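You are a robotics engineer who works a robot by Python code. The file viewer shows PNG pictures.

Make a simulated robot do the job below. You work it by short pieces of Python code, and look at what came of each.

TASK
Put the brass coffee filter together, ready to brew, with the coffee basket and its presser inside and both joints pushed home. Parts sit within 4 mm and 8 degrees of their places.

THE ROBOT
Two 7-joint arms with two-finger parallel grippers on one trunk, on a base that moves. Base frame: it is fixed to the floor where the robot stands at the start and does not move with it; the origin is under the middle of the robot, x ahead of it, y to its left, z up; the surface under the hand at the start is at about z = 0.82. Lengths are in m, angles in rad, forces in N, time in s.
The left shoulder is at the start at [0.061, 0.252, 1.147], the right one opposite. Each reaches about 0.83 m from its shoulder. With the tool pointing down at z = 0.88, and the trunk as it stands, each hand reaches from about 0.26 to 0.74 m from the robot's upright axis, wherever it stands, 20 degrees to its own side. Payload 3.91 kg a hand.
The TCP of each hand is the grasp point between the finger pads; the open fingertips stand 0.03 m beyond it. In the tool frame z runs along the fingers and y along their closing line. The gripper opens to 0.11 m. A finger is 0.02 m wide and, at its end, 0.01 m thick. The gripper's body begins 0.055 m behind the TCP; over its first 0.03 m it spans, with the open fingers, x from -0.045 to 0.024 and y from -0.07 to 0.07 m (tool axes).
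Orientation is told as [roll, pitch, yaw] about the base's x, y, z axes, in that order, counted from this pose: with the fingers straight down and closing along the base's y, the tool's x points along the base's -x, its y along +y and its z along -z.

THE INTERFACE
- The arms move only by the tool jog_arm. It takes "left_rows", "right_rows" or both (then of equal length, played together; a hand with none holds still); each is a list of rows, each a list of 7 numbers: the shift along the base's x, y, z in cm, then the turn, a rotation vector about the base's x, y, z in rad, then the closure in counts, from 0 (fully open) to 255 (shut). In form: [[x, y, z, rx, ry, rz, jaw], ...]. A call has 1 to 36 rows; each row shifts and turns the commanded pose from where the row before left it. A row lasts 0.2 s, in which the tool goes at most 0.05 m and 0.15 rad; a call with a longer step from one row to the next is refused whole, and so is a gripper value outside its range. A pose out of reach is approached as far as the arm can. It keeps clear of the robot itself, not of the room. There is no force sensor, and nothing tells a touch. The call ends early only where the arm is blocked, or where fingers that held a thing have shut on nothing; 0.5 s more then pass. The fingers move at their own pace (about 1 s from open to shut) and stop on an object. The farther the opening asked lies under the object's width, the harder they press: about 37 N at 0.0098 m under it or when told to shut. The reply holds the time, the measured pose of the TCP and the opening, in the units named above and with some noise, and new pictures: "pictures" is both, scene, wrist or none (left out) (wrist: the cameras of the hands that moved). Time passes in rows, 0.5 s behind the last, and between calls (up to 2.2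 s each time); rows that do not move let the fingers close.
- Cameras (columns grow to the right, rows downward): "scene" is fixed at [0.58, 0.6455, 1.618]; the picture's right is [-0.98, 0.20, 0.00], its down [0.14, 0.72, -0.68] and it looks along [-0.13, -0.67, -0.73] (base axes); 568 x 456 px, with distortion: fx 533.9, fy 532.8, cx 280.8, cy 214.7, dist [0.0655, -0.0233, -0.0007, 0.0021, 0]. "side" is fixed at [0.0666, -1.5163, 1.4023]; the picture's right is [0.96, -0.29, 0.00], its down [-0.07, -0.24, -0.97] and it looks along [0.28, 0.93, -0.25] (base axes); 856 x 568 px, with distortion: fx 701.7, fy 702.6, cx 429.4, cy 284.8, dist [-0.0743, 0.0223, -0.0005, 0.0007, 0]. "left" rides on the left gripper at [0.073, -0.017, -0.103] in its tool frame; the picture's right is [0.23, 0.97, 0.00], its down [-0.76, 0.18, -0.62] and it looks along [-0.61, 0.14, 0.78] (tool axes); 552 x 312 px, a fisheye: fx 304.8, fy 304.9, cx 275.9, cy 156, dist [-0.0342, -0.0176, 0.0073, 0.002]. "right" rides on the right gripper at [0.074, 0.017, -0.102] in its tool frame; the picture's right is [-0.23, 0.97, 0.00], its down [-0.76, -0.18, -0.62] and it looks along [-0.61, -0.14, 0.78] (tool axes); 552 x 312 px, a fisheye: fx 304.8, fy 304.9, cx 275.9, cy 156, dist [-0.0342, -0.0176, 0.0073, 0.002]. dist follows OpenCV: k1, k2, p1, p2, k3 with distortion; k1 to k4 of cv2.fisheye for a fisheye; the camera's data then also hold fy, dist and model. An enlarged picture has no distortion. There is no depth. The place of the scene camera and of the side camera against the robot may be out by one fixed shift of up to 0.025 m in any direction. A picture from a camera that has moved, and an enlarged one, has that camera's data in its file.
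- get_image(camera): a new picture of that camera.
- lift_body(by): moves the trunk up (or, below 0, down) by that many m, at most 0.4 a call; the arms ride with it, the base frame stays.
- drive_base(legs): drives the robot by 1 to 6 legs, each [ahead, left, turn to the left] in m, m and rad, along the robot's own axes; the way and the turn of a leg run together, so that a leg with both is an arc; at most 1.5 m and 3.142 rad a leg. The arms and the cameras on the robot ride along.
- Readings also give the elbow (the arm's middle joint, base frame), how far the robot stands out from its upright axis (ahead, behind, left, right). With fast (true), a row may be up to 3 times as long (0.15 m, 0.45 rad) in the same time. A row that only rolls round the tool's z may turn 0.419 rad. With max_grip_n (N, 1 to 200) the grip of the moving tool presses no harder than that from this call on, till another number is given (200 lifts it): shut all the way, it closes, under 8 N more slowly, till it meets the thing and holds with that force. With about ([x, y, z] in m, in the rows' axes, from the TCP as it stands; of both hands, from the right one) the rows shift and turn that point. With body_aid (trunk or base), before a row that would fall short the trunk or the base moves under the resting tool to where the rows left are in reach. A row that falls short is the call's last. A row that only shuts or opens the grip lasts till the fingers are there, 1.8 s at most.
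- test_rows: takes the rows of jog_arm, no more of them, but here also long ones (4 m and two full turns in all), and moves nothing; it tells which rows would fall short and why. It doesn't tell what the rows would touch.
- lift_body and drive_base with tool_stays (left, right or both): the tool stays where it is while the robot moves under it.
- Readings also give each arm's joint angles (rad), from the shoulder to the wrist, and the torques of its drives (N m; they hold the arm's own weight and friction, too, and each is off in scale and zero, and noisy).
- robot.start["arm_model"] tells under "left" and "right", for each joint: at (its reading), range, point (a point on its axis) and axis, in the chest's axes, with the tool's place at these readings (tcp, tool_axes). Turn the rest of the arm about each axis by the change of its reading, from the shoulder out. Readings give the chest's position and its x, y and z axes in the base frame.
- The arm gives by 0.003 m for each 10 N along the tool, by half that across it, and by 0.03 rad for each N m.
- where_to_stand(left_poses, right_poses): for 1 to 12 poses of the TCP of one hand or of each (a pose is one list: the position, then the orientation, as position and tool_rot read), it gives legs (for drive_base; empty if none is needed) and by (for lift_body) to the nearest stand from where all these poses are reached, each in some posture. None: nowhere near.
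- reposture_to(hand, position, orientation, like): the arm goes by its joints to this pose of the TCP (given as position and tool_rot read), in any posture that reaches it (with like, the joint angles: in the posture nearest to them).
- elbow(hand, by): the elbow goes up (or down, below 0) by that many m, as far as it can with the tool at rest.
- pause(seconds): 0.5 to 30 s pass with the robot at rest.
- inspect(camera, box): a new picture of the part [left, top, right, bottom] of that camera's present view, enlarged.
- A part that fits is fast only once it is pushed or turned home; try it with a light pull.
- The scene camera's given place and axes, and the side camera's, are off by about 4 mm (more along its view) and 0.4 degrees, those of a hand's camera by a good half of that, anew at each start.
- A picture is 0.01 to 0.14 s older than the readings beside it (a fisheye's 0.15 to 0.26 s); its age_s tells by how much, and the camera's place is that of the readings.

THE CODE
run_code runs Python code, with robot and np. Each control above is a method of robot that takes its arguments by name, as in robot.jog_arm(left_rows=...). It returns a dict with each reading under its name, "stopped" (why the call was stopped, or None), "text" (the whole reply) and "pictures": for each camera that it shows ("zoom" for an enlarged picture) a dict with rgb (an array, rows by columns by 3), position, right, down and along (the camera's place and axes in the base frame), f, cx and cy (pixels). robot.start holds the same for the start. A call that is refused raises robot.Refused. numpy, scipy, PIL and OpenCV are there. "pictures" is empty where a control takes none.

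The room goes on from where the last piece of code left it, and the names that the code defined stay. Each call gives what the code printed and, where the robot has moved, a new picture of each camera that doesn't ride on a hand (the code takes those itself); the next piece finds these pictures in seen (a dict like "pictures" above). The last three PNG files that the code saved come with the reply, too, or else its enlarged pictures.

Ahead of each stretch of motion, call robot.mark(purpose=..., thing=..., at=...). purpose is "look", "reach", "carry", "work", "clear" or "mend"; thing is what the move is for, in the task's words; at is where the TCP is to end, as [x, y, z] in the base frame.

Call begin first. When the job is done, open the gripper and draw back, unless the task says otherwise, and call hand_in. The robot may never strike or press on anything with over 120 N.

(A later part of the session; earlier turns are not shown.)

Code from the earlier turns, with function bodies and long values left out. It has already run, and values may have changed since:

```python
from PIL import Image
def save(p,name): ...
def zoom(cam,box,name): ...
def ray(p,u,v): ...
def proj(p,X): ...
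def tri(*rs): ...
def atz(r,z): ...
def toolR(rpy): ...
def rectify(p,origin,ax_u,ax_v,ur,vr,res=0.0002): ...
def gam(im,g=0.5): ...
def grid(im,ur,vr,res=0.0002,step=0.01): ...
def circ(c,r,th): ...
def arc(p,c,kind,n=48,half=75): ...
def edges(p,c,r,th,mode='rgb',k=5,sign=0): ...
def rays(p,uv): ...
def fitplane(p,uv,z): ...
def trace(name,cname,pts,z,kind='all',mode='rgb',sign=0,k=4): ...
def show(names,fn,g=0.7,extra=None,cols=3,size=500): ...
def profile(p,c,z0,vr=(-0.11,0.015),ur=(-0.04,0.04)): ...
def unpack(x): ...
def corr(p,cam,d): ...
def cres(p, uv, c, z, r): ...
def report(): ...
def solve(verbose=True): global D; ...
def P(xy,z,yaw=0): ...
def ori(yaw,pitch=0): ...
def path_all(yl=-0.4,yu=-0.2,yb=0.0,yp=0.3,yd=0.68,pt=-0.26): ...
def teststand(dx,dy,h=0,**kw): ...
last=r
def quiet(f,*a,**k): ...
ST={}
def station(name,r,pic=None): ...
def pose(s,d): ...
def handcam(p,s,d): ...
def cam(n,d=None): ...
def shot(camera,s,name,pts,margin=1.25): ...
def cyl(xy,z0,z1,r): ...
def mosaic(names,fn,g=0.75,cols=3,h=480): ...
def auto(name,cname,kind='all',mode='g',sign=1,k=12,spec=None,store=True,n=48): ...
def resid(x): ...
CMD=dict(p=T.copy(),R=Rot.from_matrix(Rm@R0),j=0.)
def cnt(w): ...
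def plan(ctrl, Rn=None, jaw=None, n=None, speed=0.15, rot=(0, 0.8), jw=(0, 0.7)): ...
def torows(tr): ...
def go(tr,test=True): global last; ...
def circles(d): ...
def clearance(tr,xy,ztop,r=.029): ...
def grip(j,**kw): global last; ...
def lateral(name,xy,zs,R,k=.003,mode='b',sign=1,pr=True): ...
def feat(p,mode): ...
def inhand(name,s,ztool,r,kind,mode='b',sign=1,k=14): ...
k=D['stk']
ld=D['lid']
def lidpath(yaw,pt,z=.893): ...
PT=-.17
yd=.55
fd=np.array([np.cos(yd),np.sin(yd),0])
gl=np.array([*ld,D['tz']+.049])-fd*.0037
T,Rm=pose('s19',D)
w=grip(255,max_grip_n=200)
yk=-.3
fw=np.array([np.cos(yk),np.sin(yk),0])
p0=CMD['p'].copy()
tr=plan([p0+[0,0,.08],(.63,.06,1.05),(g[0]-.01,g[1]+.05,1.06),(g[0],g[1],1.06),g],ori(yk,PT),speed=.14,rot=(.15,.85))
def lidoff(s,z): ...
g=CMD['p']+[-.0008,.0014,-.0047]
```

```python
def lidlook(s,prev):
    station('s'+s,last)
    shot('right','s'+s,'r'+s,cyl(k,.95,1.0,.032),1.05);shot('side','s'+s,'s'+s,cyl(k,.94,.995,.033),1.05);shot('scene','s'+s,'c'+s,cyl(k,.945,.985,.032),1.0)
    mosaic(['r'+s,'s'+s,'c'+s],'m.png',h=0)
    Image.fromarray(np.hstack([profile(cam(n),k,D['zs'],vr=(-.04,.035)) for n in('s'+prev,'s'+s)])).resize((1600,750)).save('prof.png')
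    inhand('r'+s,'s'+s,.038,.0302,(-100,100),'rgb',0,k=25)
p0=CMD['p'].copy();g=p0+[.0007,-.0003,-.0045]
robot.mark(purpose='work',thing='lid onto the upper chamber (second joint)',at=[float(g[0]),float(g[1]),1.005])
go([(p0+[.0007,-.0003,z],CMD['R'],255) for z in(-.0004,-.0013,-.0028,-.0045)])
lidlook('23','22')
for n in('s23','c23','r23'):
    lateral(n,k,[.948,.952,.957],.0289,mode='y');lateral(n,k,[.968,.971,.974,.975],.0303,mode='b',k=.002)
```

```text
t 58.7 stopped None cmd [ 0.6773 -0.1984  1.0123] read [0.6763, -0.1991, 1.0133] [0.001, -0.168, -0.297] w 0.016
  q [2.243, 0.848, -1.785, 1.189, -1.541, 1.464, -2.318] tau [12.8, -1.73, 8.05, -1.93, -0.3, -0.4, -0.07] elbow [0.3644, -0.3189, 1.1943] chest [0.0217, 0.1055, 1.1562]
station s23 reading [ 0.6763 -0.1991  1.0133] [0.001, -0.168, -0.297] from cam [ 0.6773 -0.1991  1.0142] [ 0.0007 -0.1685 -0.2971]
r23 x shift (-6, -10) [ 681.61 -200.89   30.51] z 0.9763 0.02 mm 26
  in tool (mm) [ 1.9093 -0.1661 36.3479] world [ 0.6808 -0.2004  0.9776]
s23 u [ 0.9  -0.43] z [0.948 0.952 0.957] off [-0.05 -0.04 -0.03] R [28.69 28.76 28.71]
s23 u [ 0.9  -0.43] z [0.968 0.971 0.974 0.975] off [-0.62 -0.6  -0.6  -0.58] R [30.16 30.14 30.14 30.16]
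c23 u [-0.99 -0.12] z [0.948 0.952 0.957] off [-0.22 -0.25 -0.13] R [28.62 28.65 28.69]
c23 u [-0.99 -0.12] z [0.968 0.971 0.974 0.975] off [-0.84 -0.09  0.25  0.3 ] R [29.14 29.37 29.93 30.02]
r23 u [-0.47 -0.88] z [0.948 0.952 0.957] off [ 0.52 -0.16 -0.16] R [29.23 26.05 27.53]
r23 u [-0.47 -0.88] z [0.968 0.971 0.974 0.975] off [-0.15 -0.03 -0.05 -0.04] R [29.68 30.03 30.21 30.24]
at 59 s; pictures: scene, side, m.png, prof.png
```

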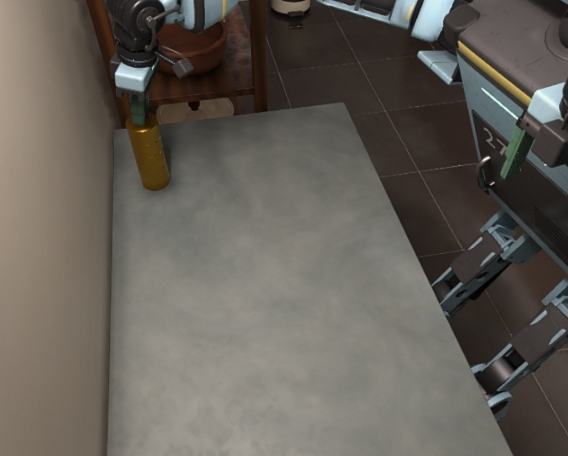

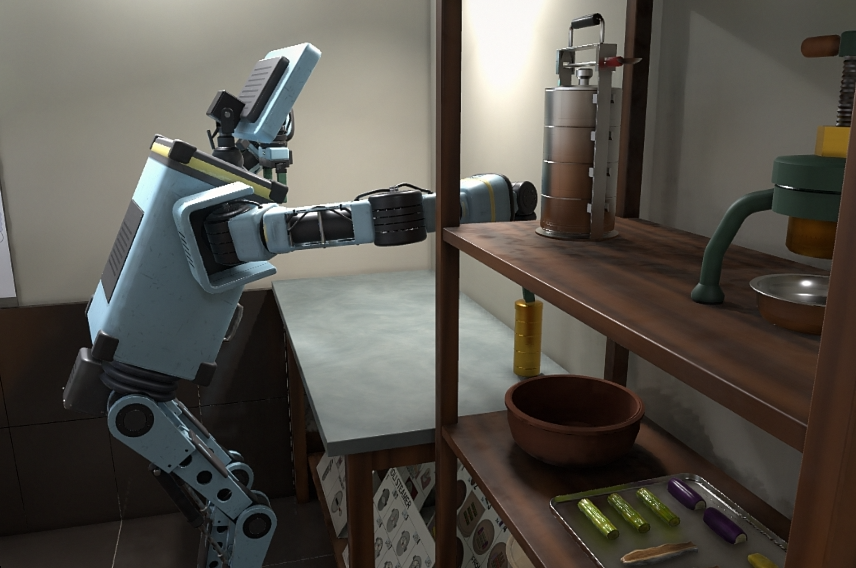

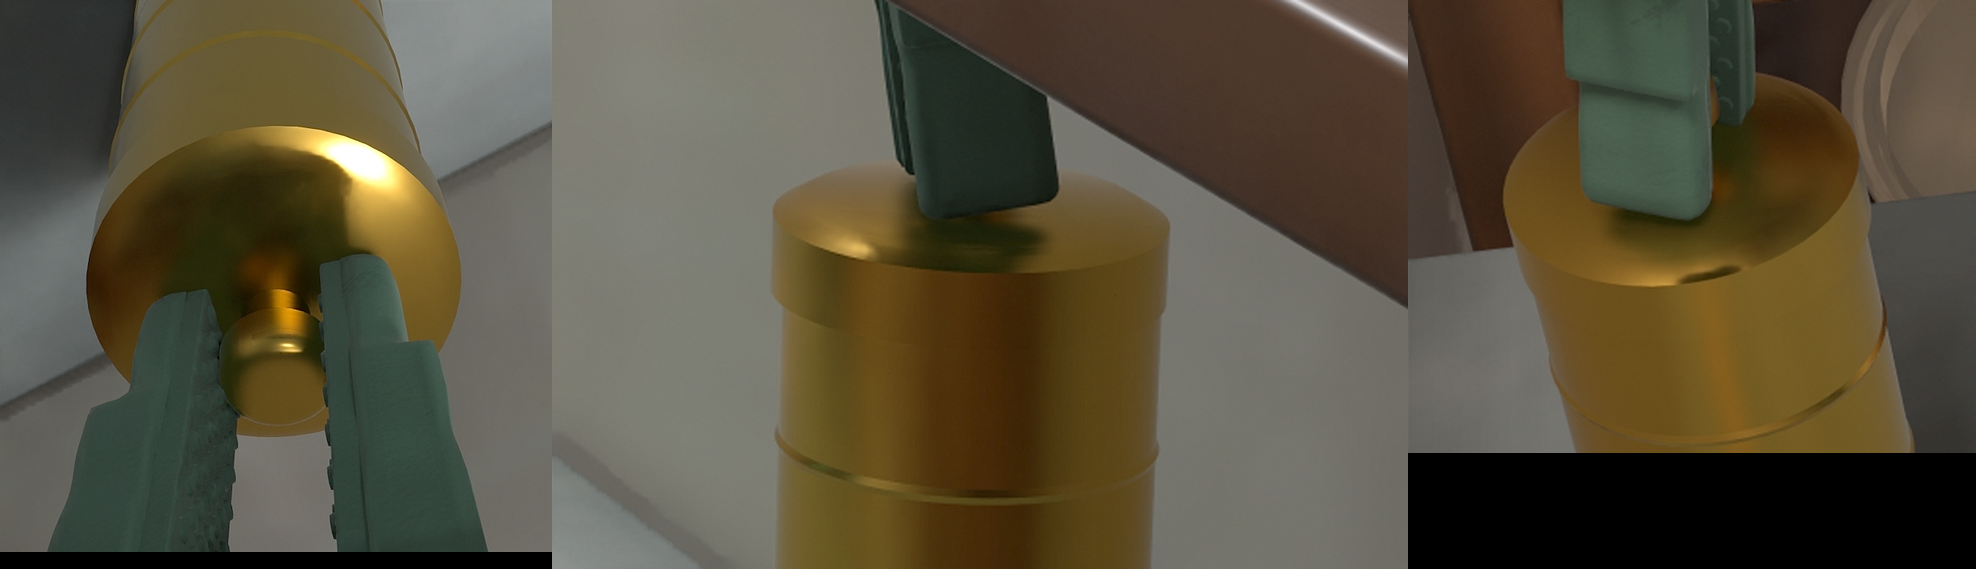

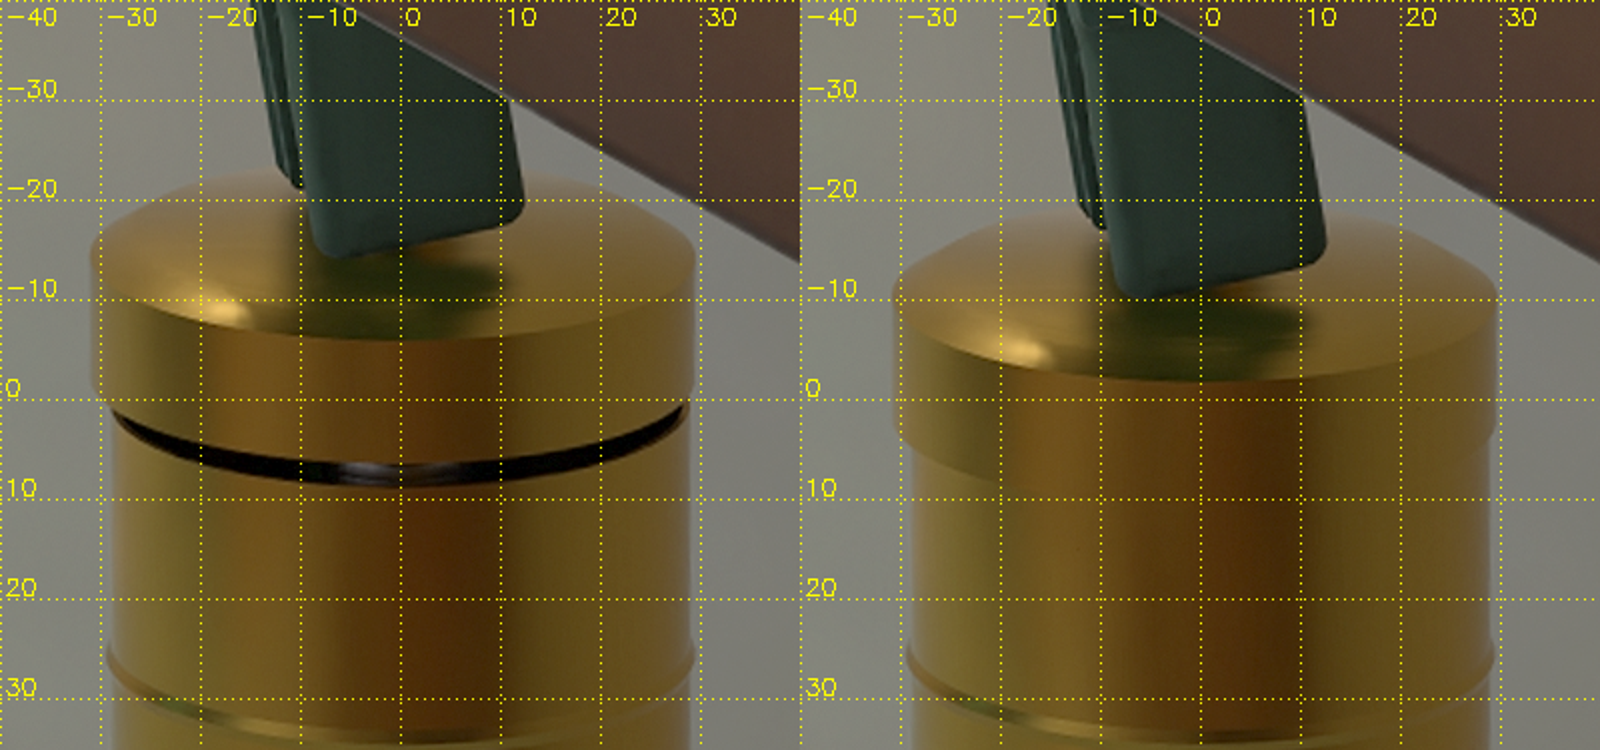

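```python
p0=CMD['p'].copy();sl=p0+fw*.0004-[0,0,.008]
robot.mark(purpose='work',thing='second joint: push the lid home',at=sl.tolist())
go(plan([p0+fw*.0004-[0,0,.003],sl,sl+fw*.0007-[0,0,.0095]],n=7))
lidlook('24','23')
for n in('s24','c24'):
    lateral(n,k,[.946,.948,.952],.0289,mode='y');lateral(n,k,[.961,.963,.965,.967],.0303,mode='b',k=.002)
```

```text
t 60.2 stopped None cmd [ 0.6783 -0.1987  0.9948] read [0.6783, -0.1989, 1.0036] [0.002, -0.175, -0.297] w 0.016
  q [2.22, 0.85, -1.785, 1.187, -1.552, 1.442, -2.316] tau [7.56, -2.46, 3.96, -0.11, 0.43, -0.68, -0.11] elbow [0.3678, -0.3173, 1.1893] chest [0.018, 0.1057, 1.157]
station s24 reading [ 0.6783 -0.1989  1.0036] [0.002, -0.175, -0.297] from cam [ 0.6783 -0.1987  1.0053] [ 0.0032 -0.1744 -0.3001]
r24 x shift (-6, -10) [ 683.25 -200.62   30.48] z 0.9670 0.02 mm 26
  in tool (mm) [ 1.9671 -0.2111 36.4503] world [ 0.6825 -0.2002  0.9682]
s24 u [ 0.9  -0.43] z [0.946 0.948 0.952] off [0.13 0.16 0.15] R [28.77 28.7  28.81]
s24 u [ 0.9  -0.43] z [0.961 0.963 0.965 0.967] off [0.19 0.21 0.21 0.15] R [30.11 30.13 30.11 30.19]
c24 u [-0.99 -0.12] z [0.946 0.948 0.952] off [-0.66 -0.6  -0.56] R [28.54 28.7  29.72]
c24 u [-0.99 -0.12] z [0.961 0.963 0.965 0.967] off [-1.09 -0.74  0.23 -0.16] R [29.59 29.84 30.91 30.58]
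at 60 s; pictures: scene, side, m.png, prof.png
```

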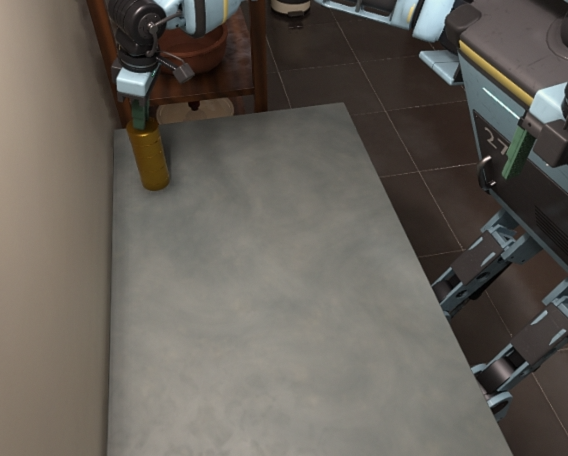

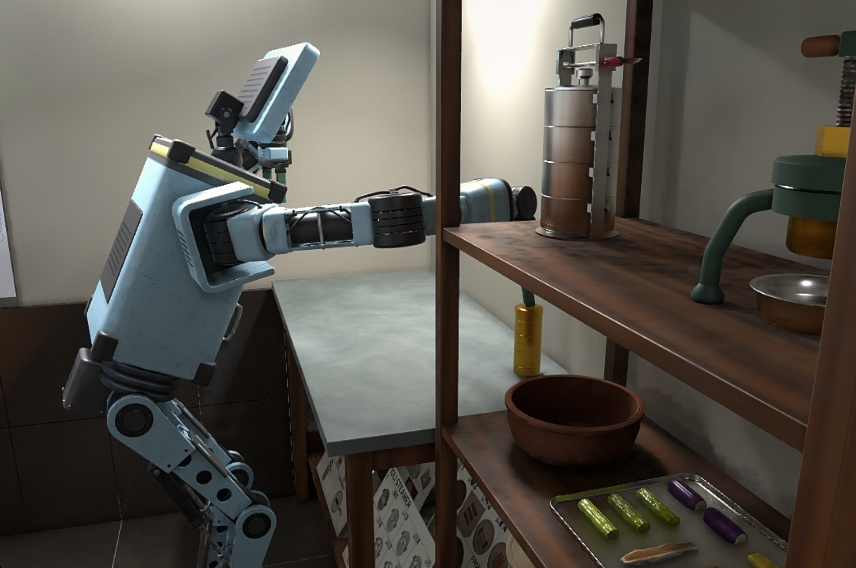

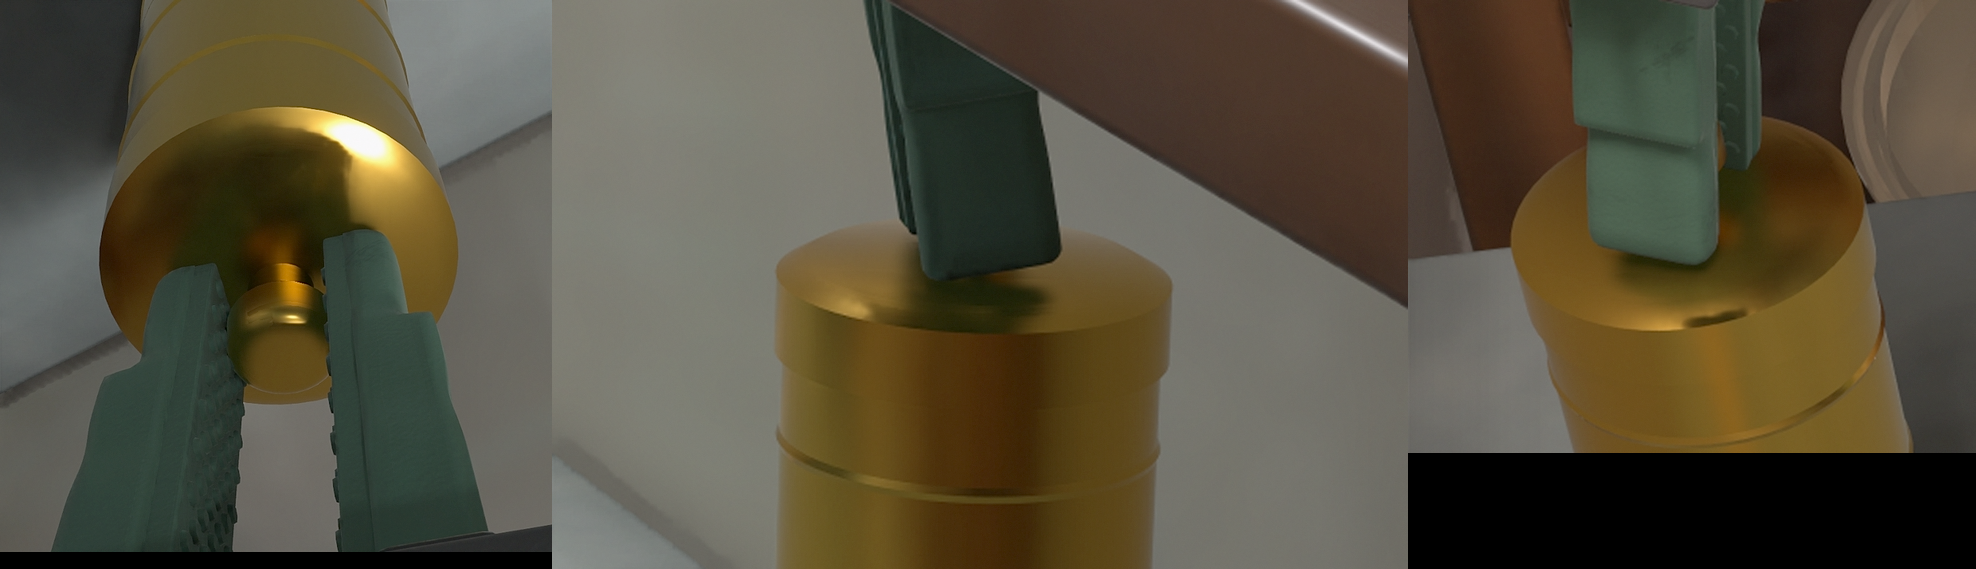

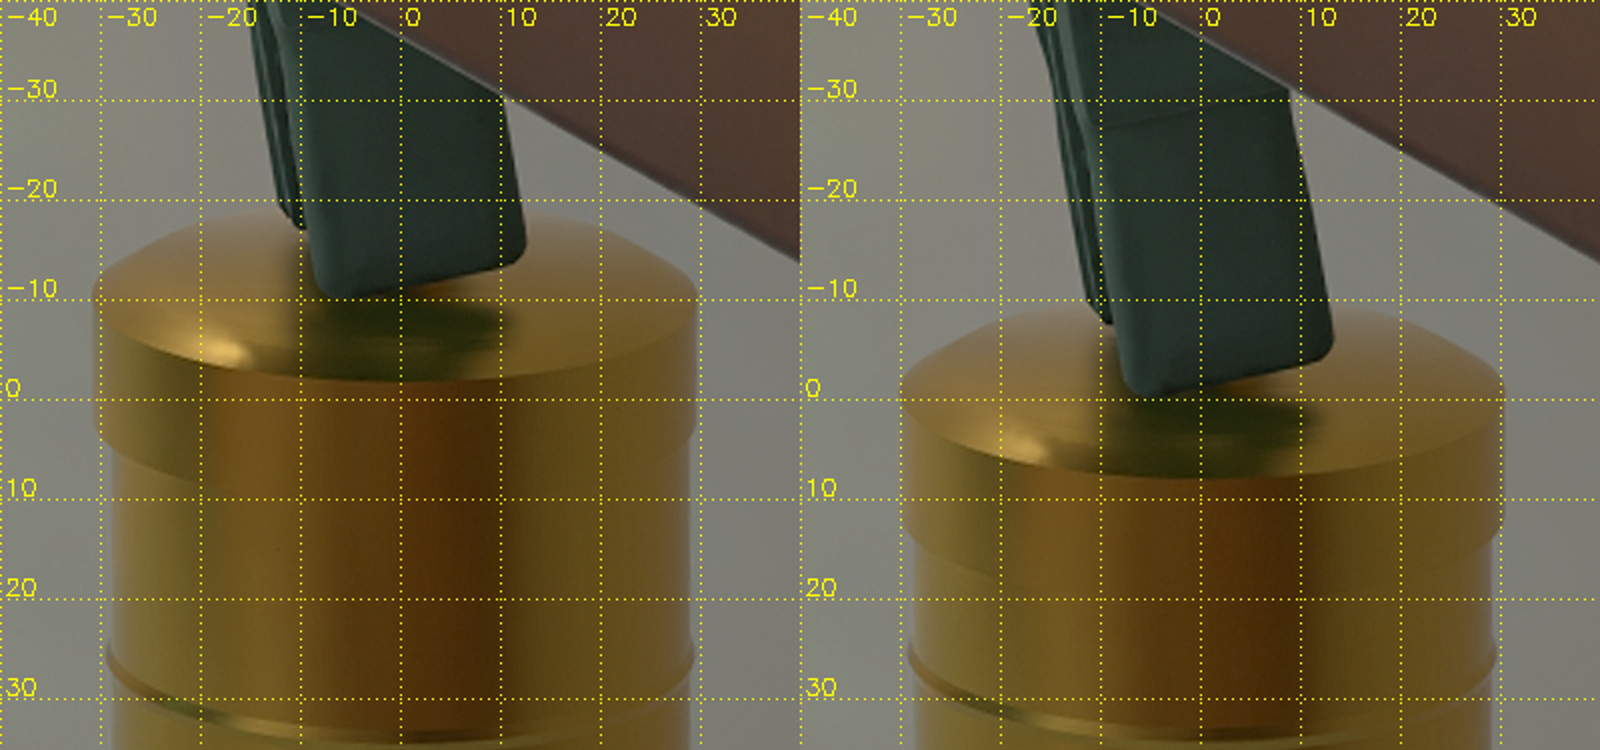

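```python
shot('side','s24','s24f',cyl(k,.82,.995,.035),1.05)
sl[2]=1.003
robot.mark(purpose='work',thing='second joint: light pull on the lid',at=(sl+[0,0,.0055]).tolist())
go(plan([sl+[0,0,.0055]],n=5))
station('s25',last)
shot('side','s25','s25f',cyl(k,.82,.995,.035),1.05);shot('scene','s25','c25f',cyl(k,.82,.995,.033),1.05)
mosaic(['s25f','c25f'],'m.png',h=0)
Image.fromarray(np.hstack([profile(cam(n),k,D['tz'],vr=(-.175,0.015)) for n in('s24f','s25f')])).save('prof.png')
lateral('s25f',k,[.83,.86,.885,.91,.93,.95],.0289);
```

```text
t 61.5 stopped None cmd [ 0.6776 -0.1985  1.0085] read [0.6783, -0.1987, 1.0074] [0.003, -0.168, -0.295] w 0.016
  q [2.229, 0.846, -1.78, 1.183, -1.546, 1.457, -2.32] tau [13.92, -1.53, 9.11, -1.43, -0.31, -0.27, 0.04] elbow [0.3629, -0.3171, 1.1883] chest [0.0208, 0.1049, 1.1548]
station s25 reading [ 0.6783 -0.1987  1.0074] [0.003, -0.168, -0.295] from cam [ 0.6779 -0.1995  1.0101] [-0.0001 -0.1664 -0.2985]
s25f u [ 0.9  -0.43] z [0.83  0.86  0.885 0.91  0.93  0.95 ] off [-0.28 -0.15 -0.11  0.16  0.29  0.41] R [28.86 28.87 28.85 28.72 28.67 28.71]
at 62 s; pictures: scene, side, m.png, prof.png
```

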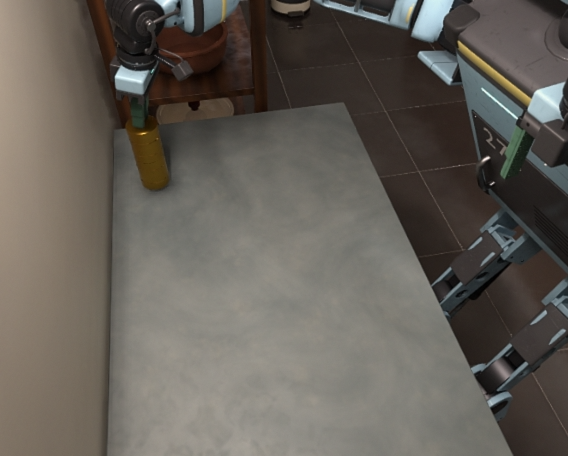

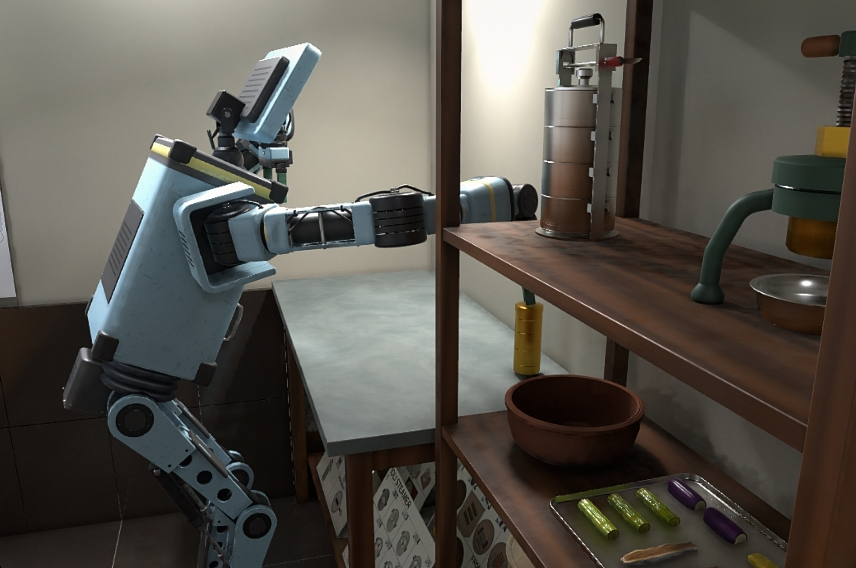

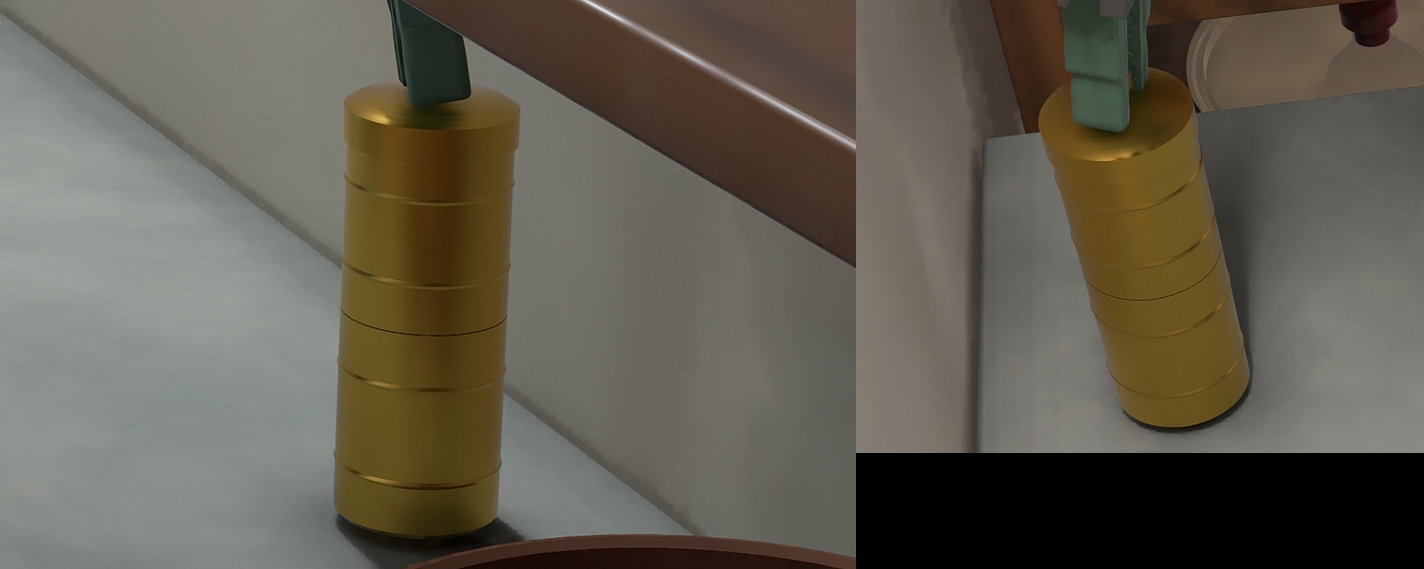

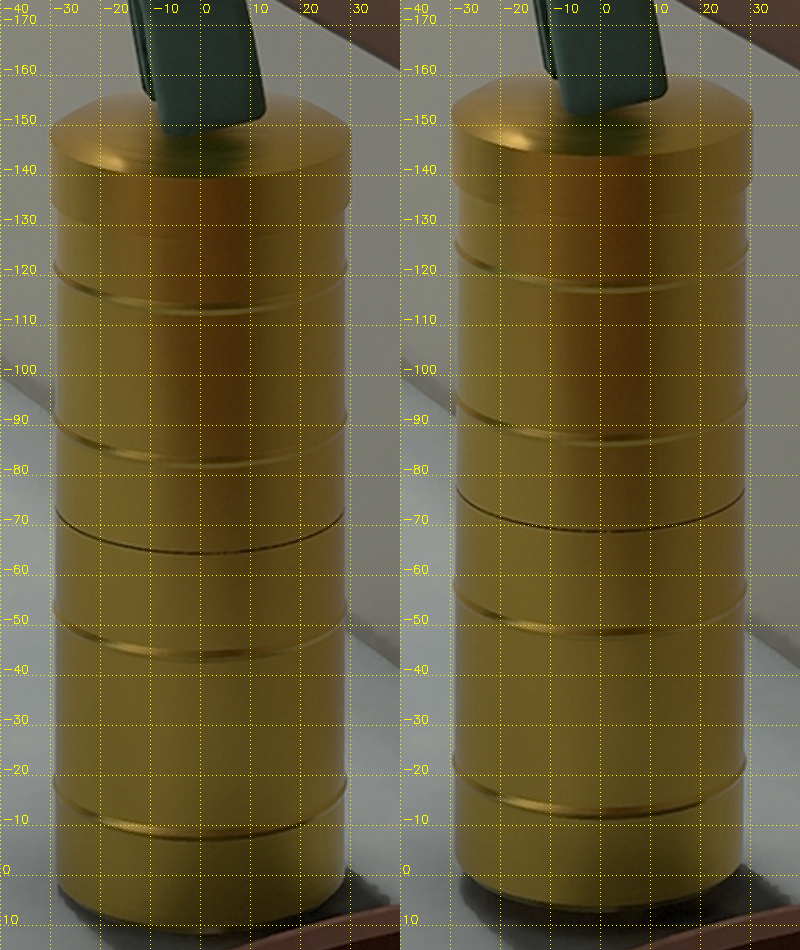

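```python
robot.mark(purpose='carry',thing='assembled coffee filter back on the counter',at=sl.tolist())
go(plan([sl-[0,0,.0003]],n=3))
p0=CMD['p'].copy();g=p0-fw*.16+[0,0,.10]
robot.mark(purpose='clear',thing='assembled brass coffee filter',at=g.tolist())
grip(cnt(.04))
go(plan([p0+[0,0,.06]-fw*.01,g],jaw=0,speed=.12,jw=(.15,.8)))
station('s26',last)
shot('side','s26','s26f',cyl(k,.82,.995,.035),1.05);shot('scene','s26','c26f',cyl(k,.82,.995,.033),1.05);shot('right','s26','r26f',cyl(k,.82,.995,.033),1.05)
mosaic(['s26f','c26f','r26f'],'m.png',h=0)
Image.fromarray(np.hstack([profile(cam(n),k,D['tz'],vr=(-.175,0.015)) for n in('s24f','s26f')])).save('prof.png')
lateral('s26f',k,[.83,.86,.885,.91,.93,.95],.0289);lateral('s26f',k,[.958,.964],.0302);
```

```text
t 62.5 stopped None cmd [ 0.6776 -0.1985  1.0027] read [0.6766, -0.1991, 1.0045] [0.004, -0.171, -0.296] w 0.016
  q [2.222, 0.852, -1.78, 1.194, -1.552, 1.447, -2.313] tau [12.41, -1.6, 7.24, -0.95, -0.02, -0.05, -0.17] elbow [0.3666, -0.3201, 1.1898] chest [0.0203, 0.1049, 1.1549]
t 63.0 grip 162 asked 0.0401 w 0.0404 None [0.6779, -0.1983, 1.0042] [0.004, -0.173, -0.296] tau [12.36, -1.77, 7.72, -1.33, -0.18, -0.08, -0.11]
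t 65.3 stopped None cmd [ 0.5248 -0.1512  1.1027] read [0.5246, -0.1498, 1.1036] [0.002, -0.171, -0.296] w 0.11
  q [2.477, 1.073, -1.707, 1.861, -1.452, 1.71, -1.874] tau [9.06, -3.55, 8.18, -1.75, -0.4, -0.23, 0.03] elbow [0.3024, -0.377, 1.2263] chest [0.0206, 0.1051, 1.1545]
station s26 reading [ 0.5246 -0.1498  1.1036] [0.002, -0.171, -0.296] from cam [ 0.5257 -0.15    1.1041] [ 0.0027 -0.1707 -0.299 ]
s26f u [ 0.9  -0.43] z [0.83  0.86  0.885 0.91  0.93  0.95 ] off [-0.39 -0.39 -0.46 -0.4  -0.29 -0.29] R [28.81 28.89 28.86 29.12 28.67 28.71]
s26f u [ 0.9  -0.43] z [0.958 0.964] off [-0.34 -0.31] R [30.04 29.99]
at 65 s; pictures: scene, side, m.png, prof.png
```

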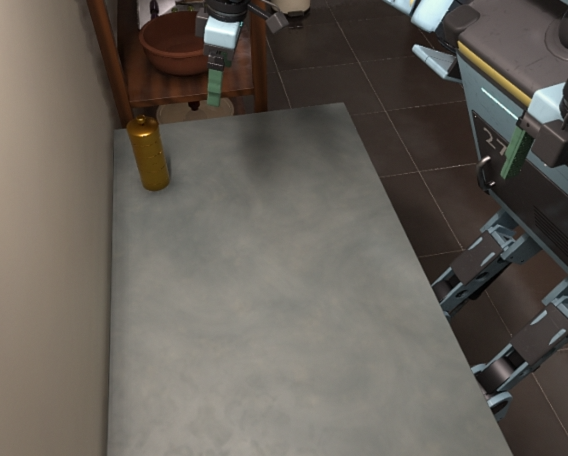

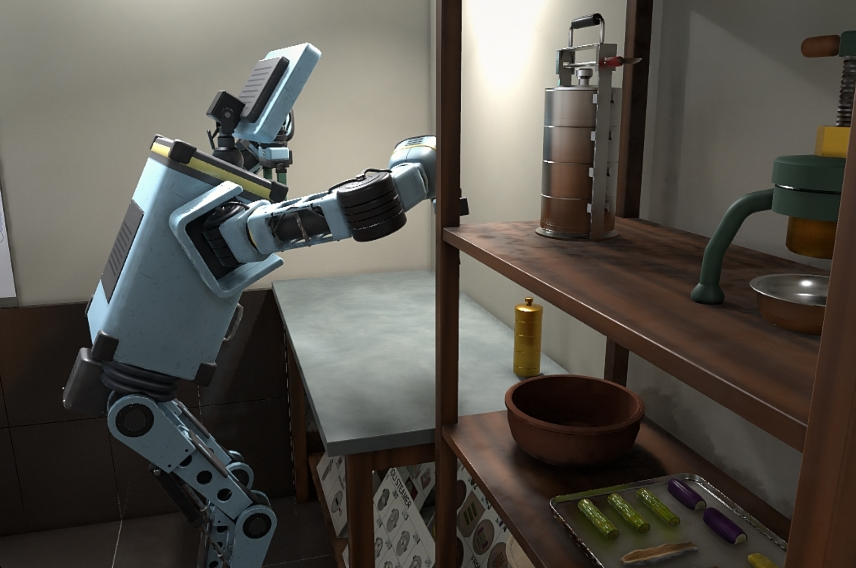

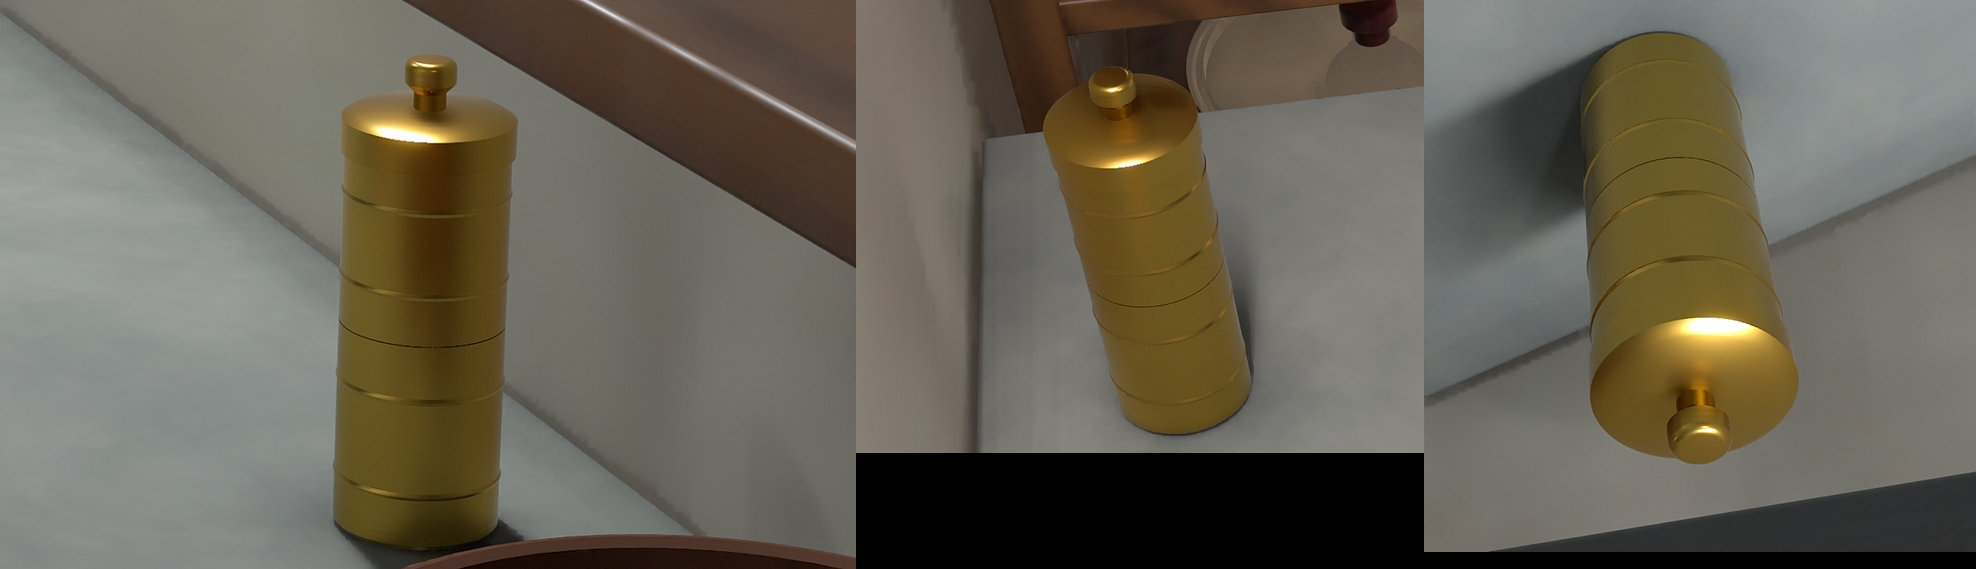

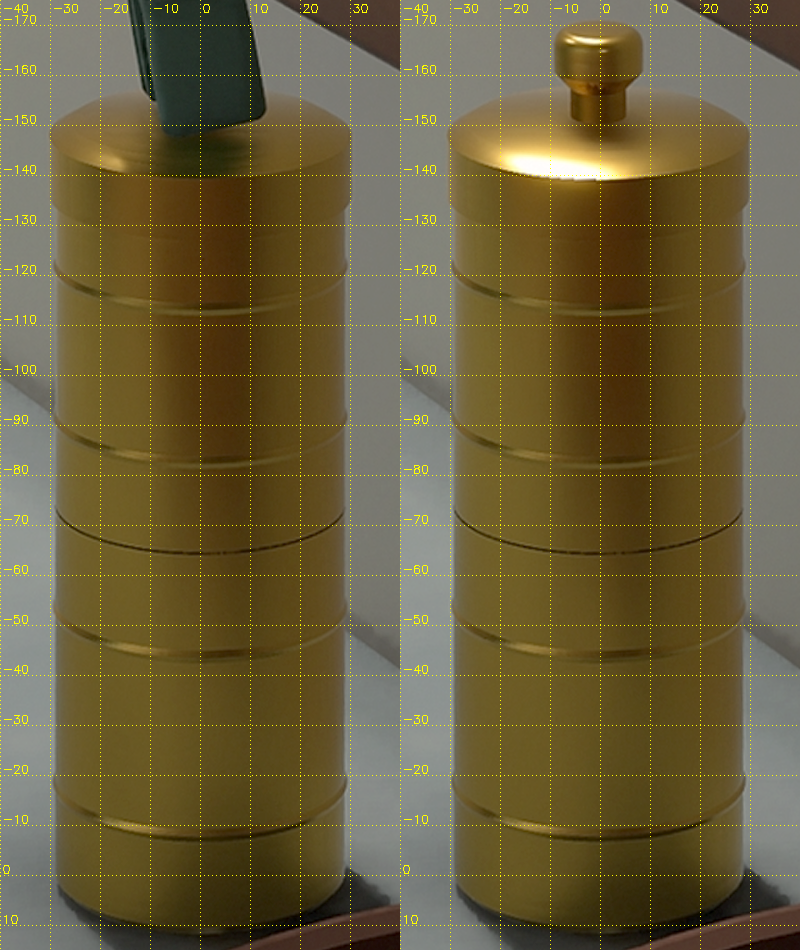

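Request:
hand_in()

```text
Handed in.
```

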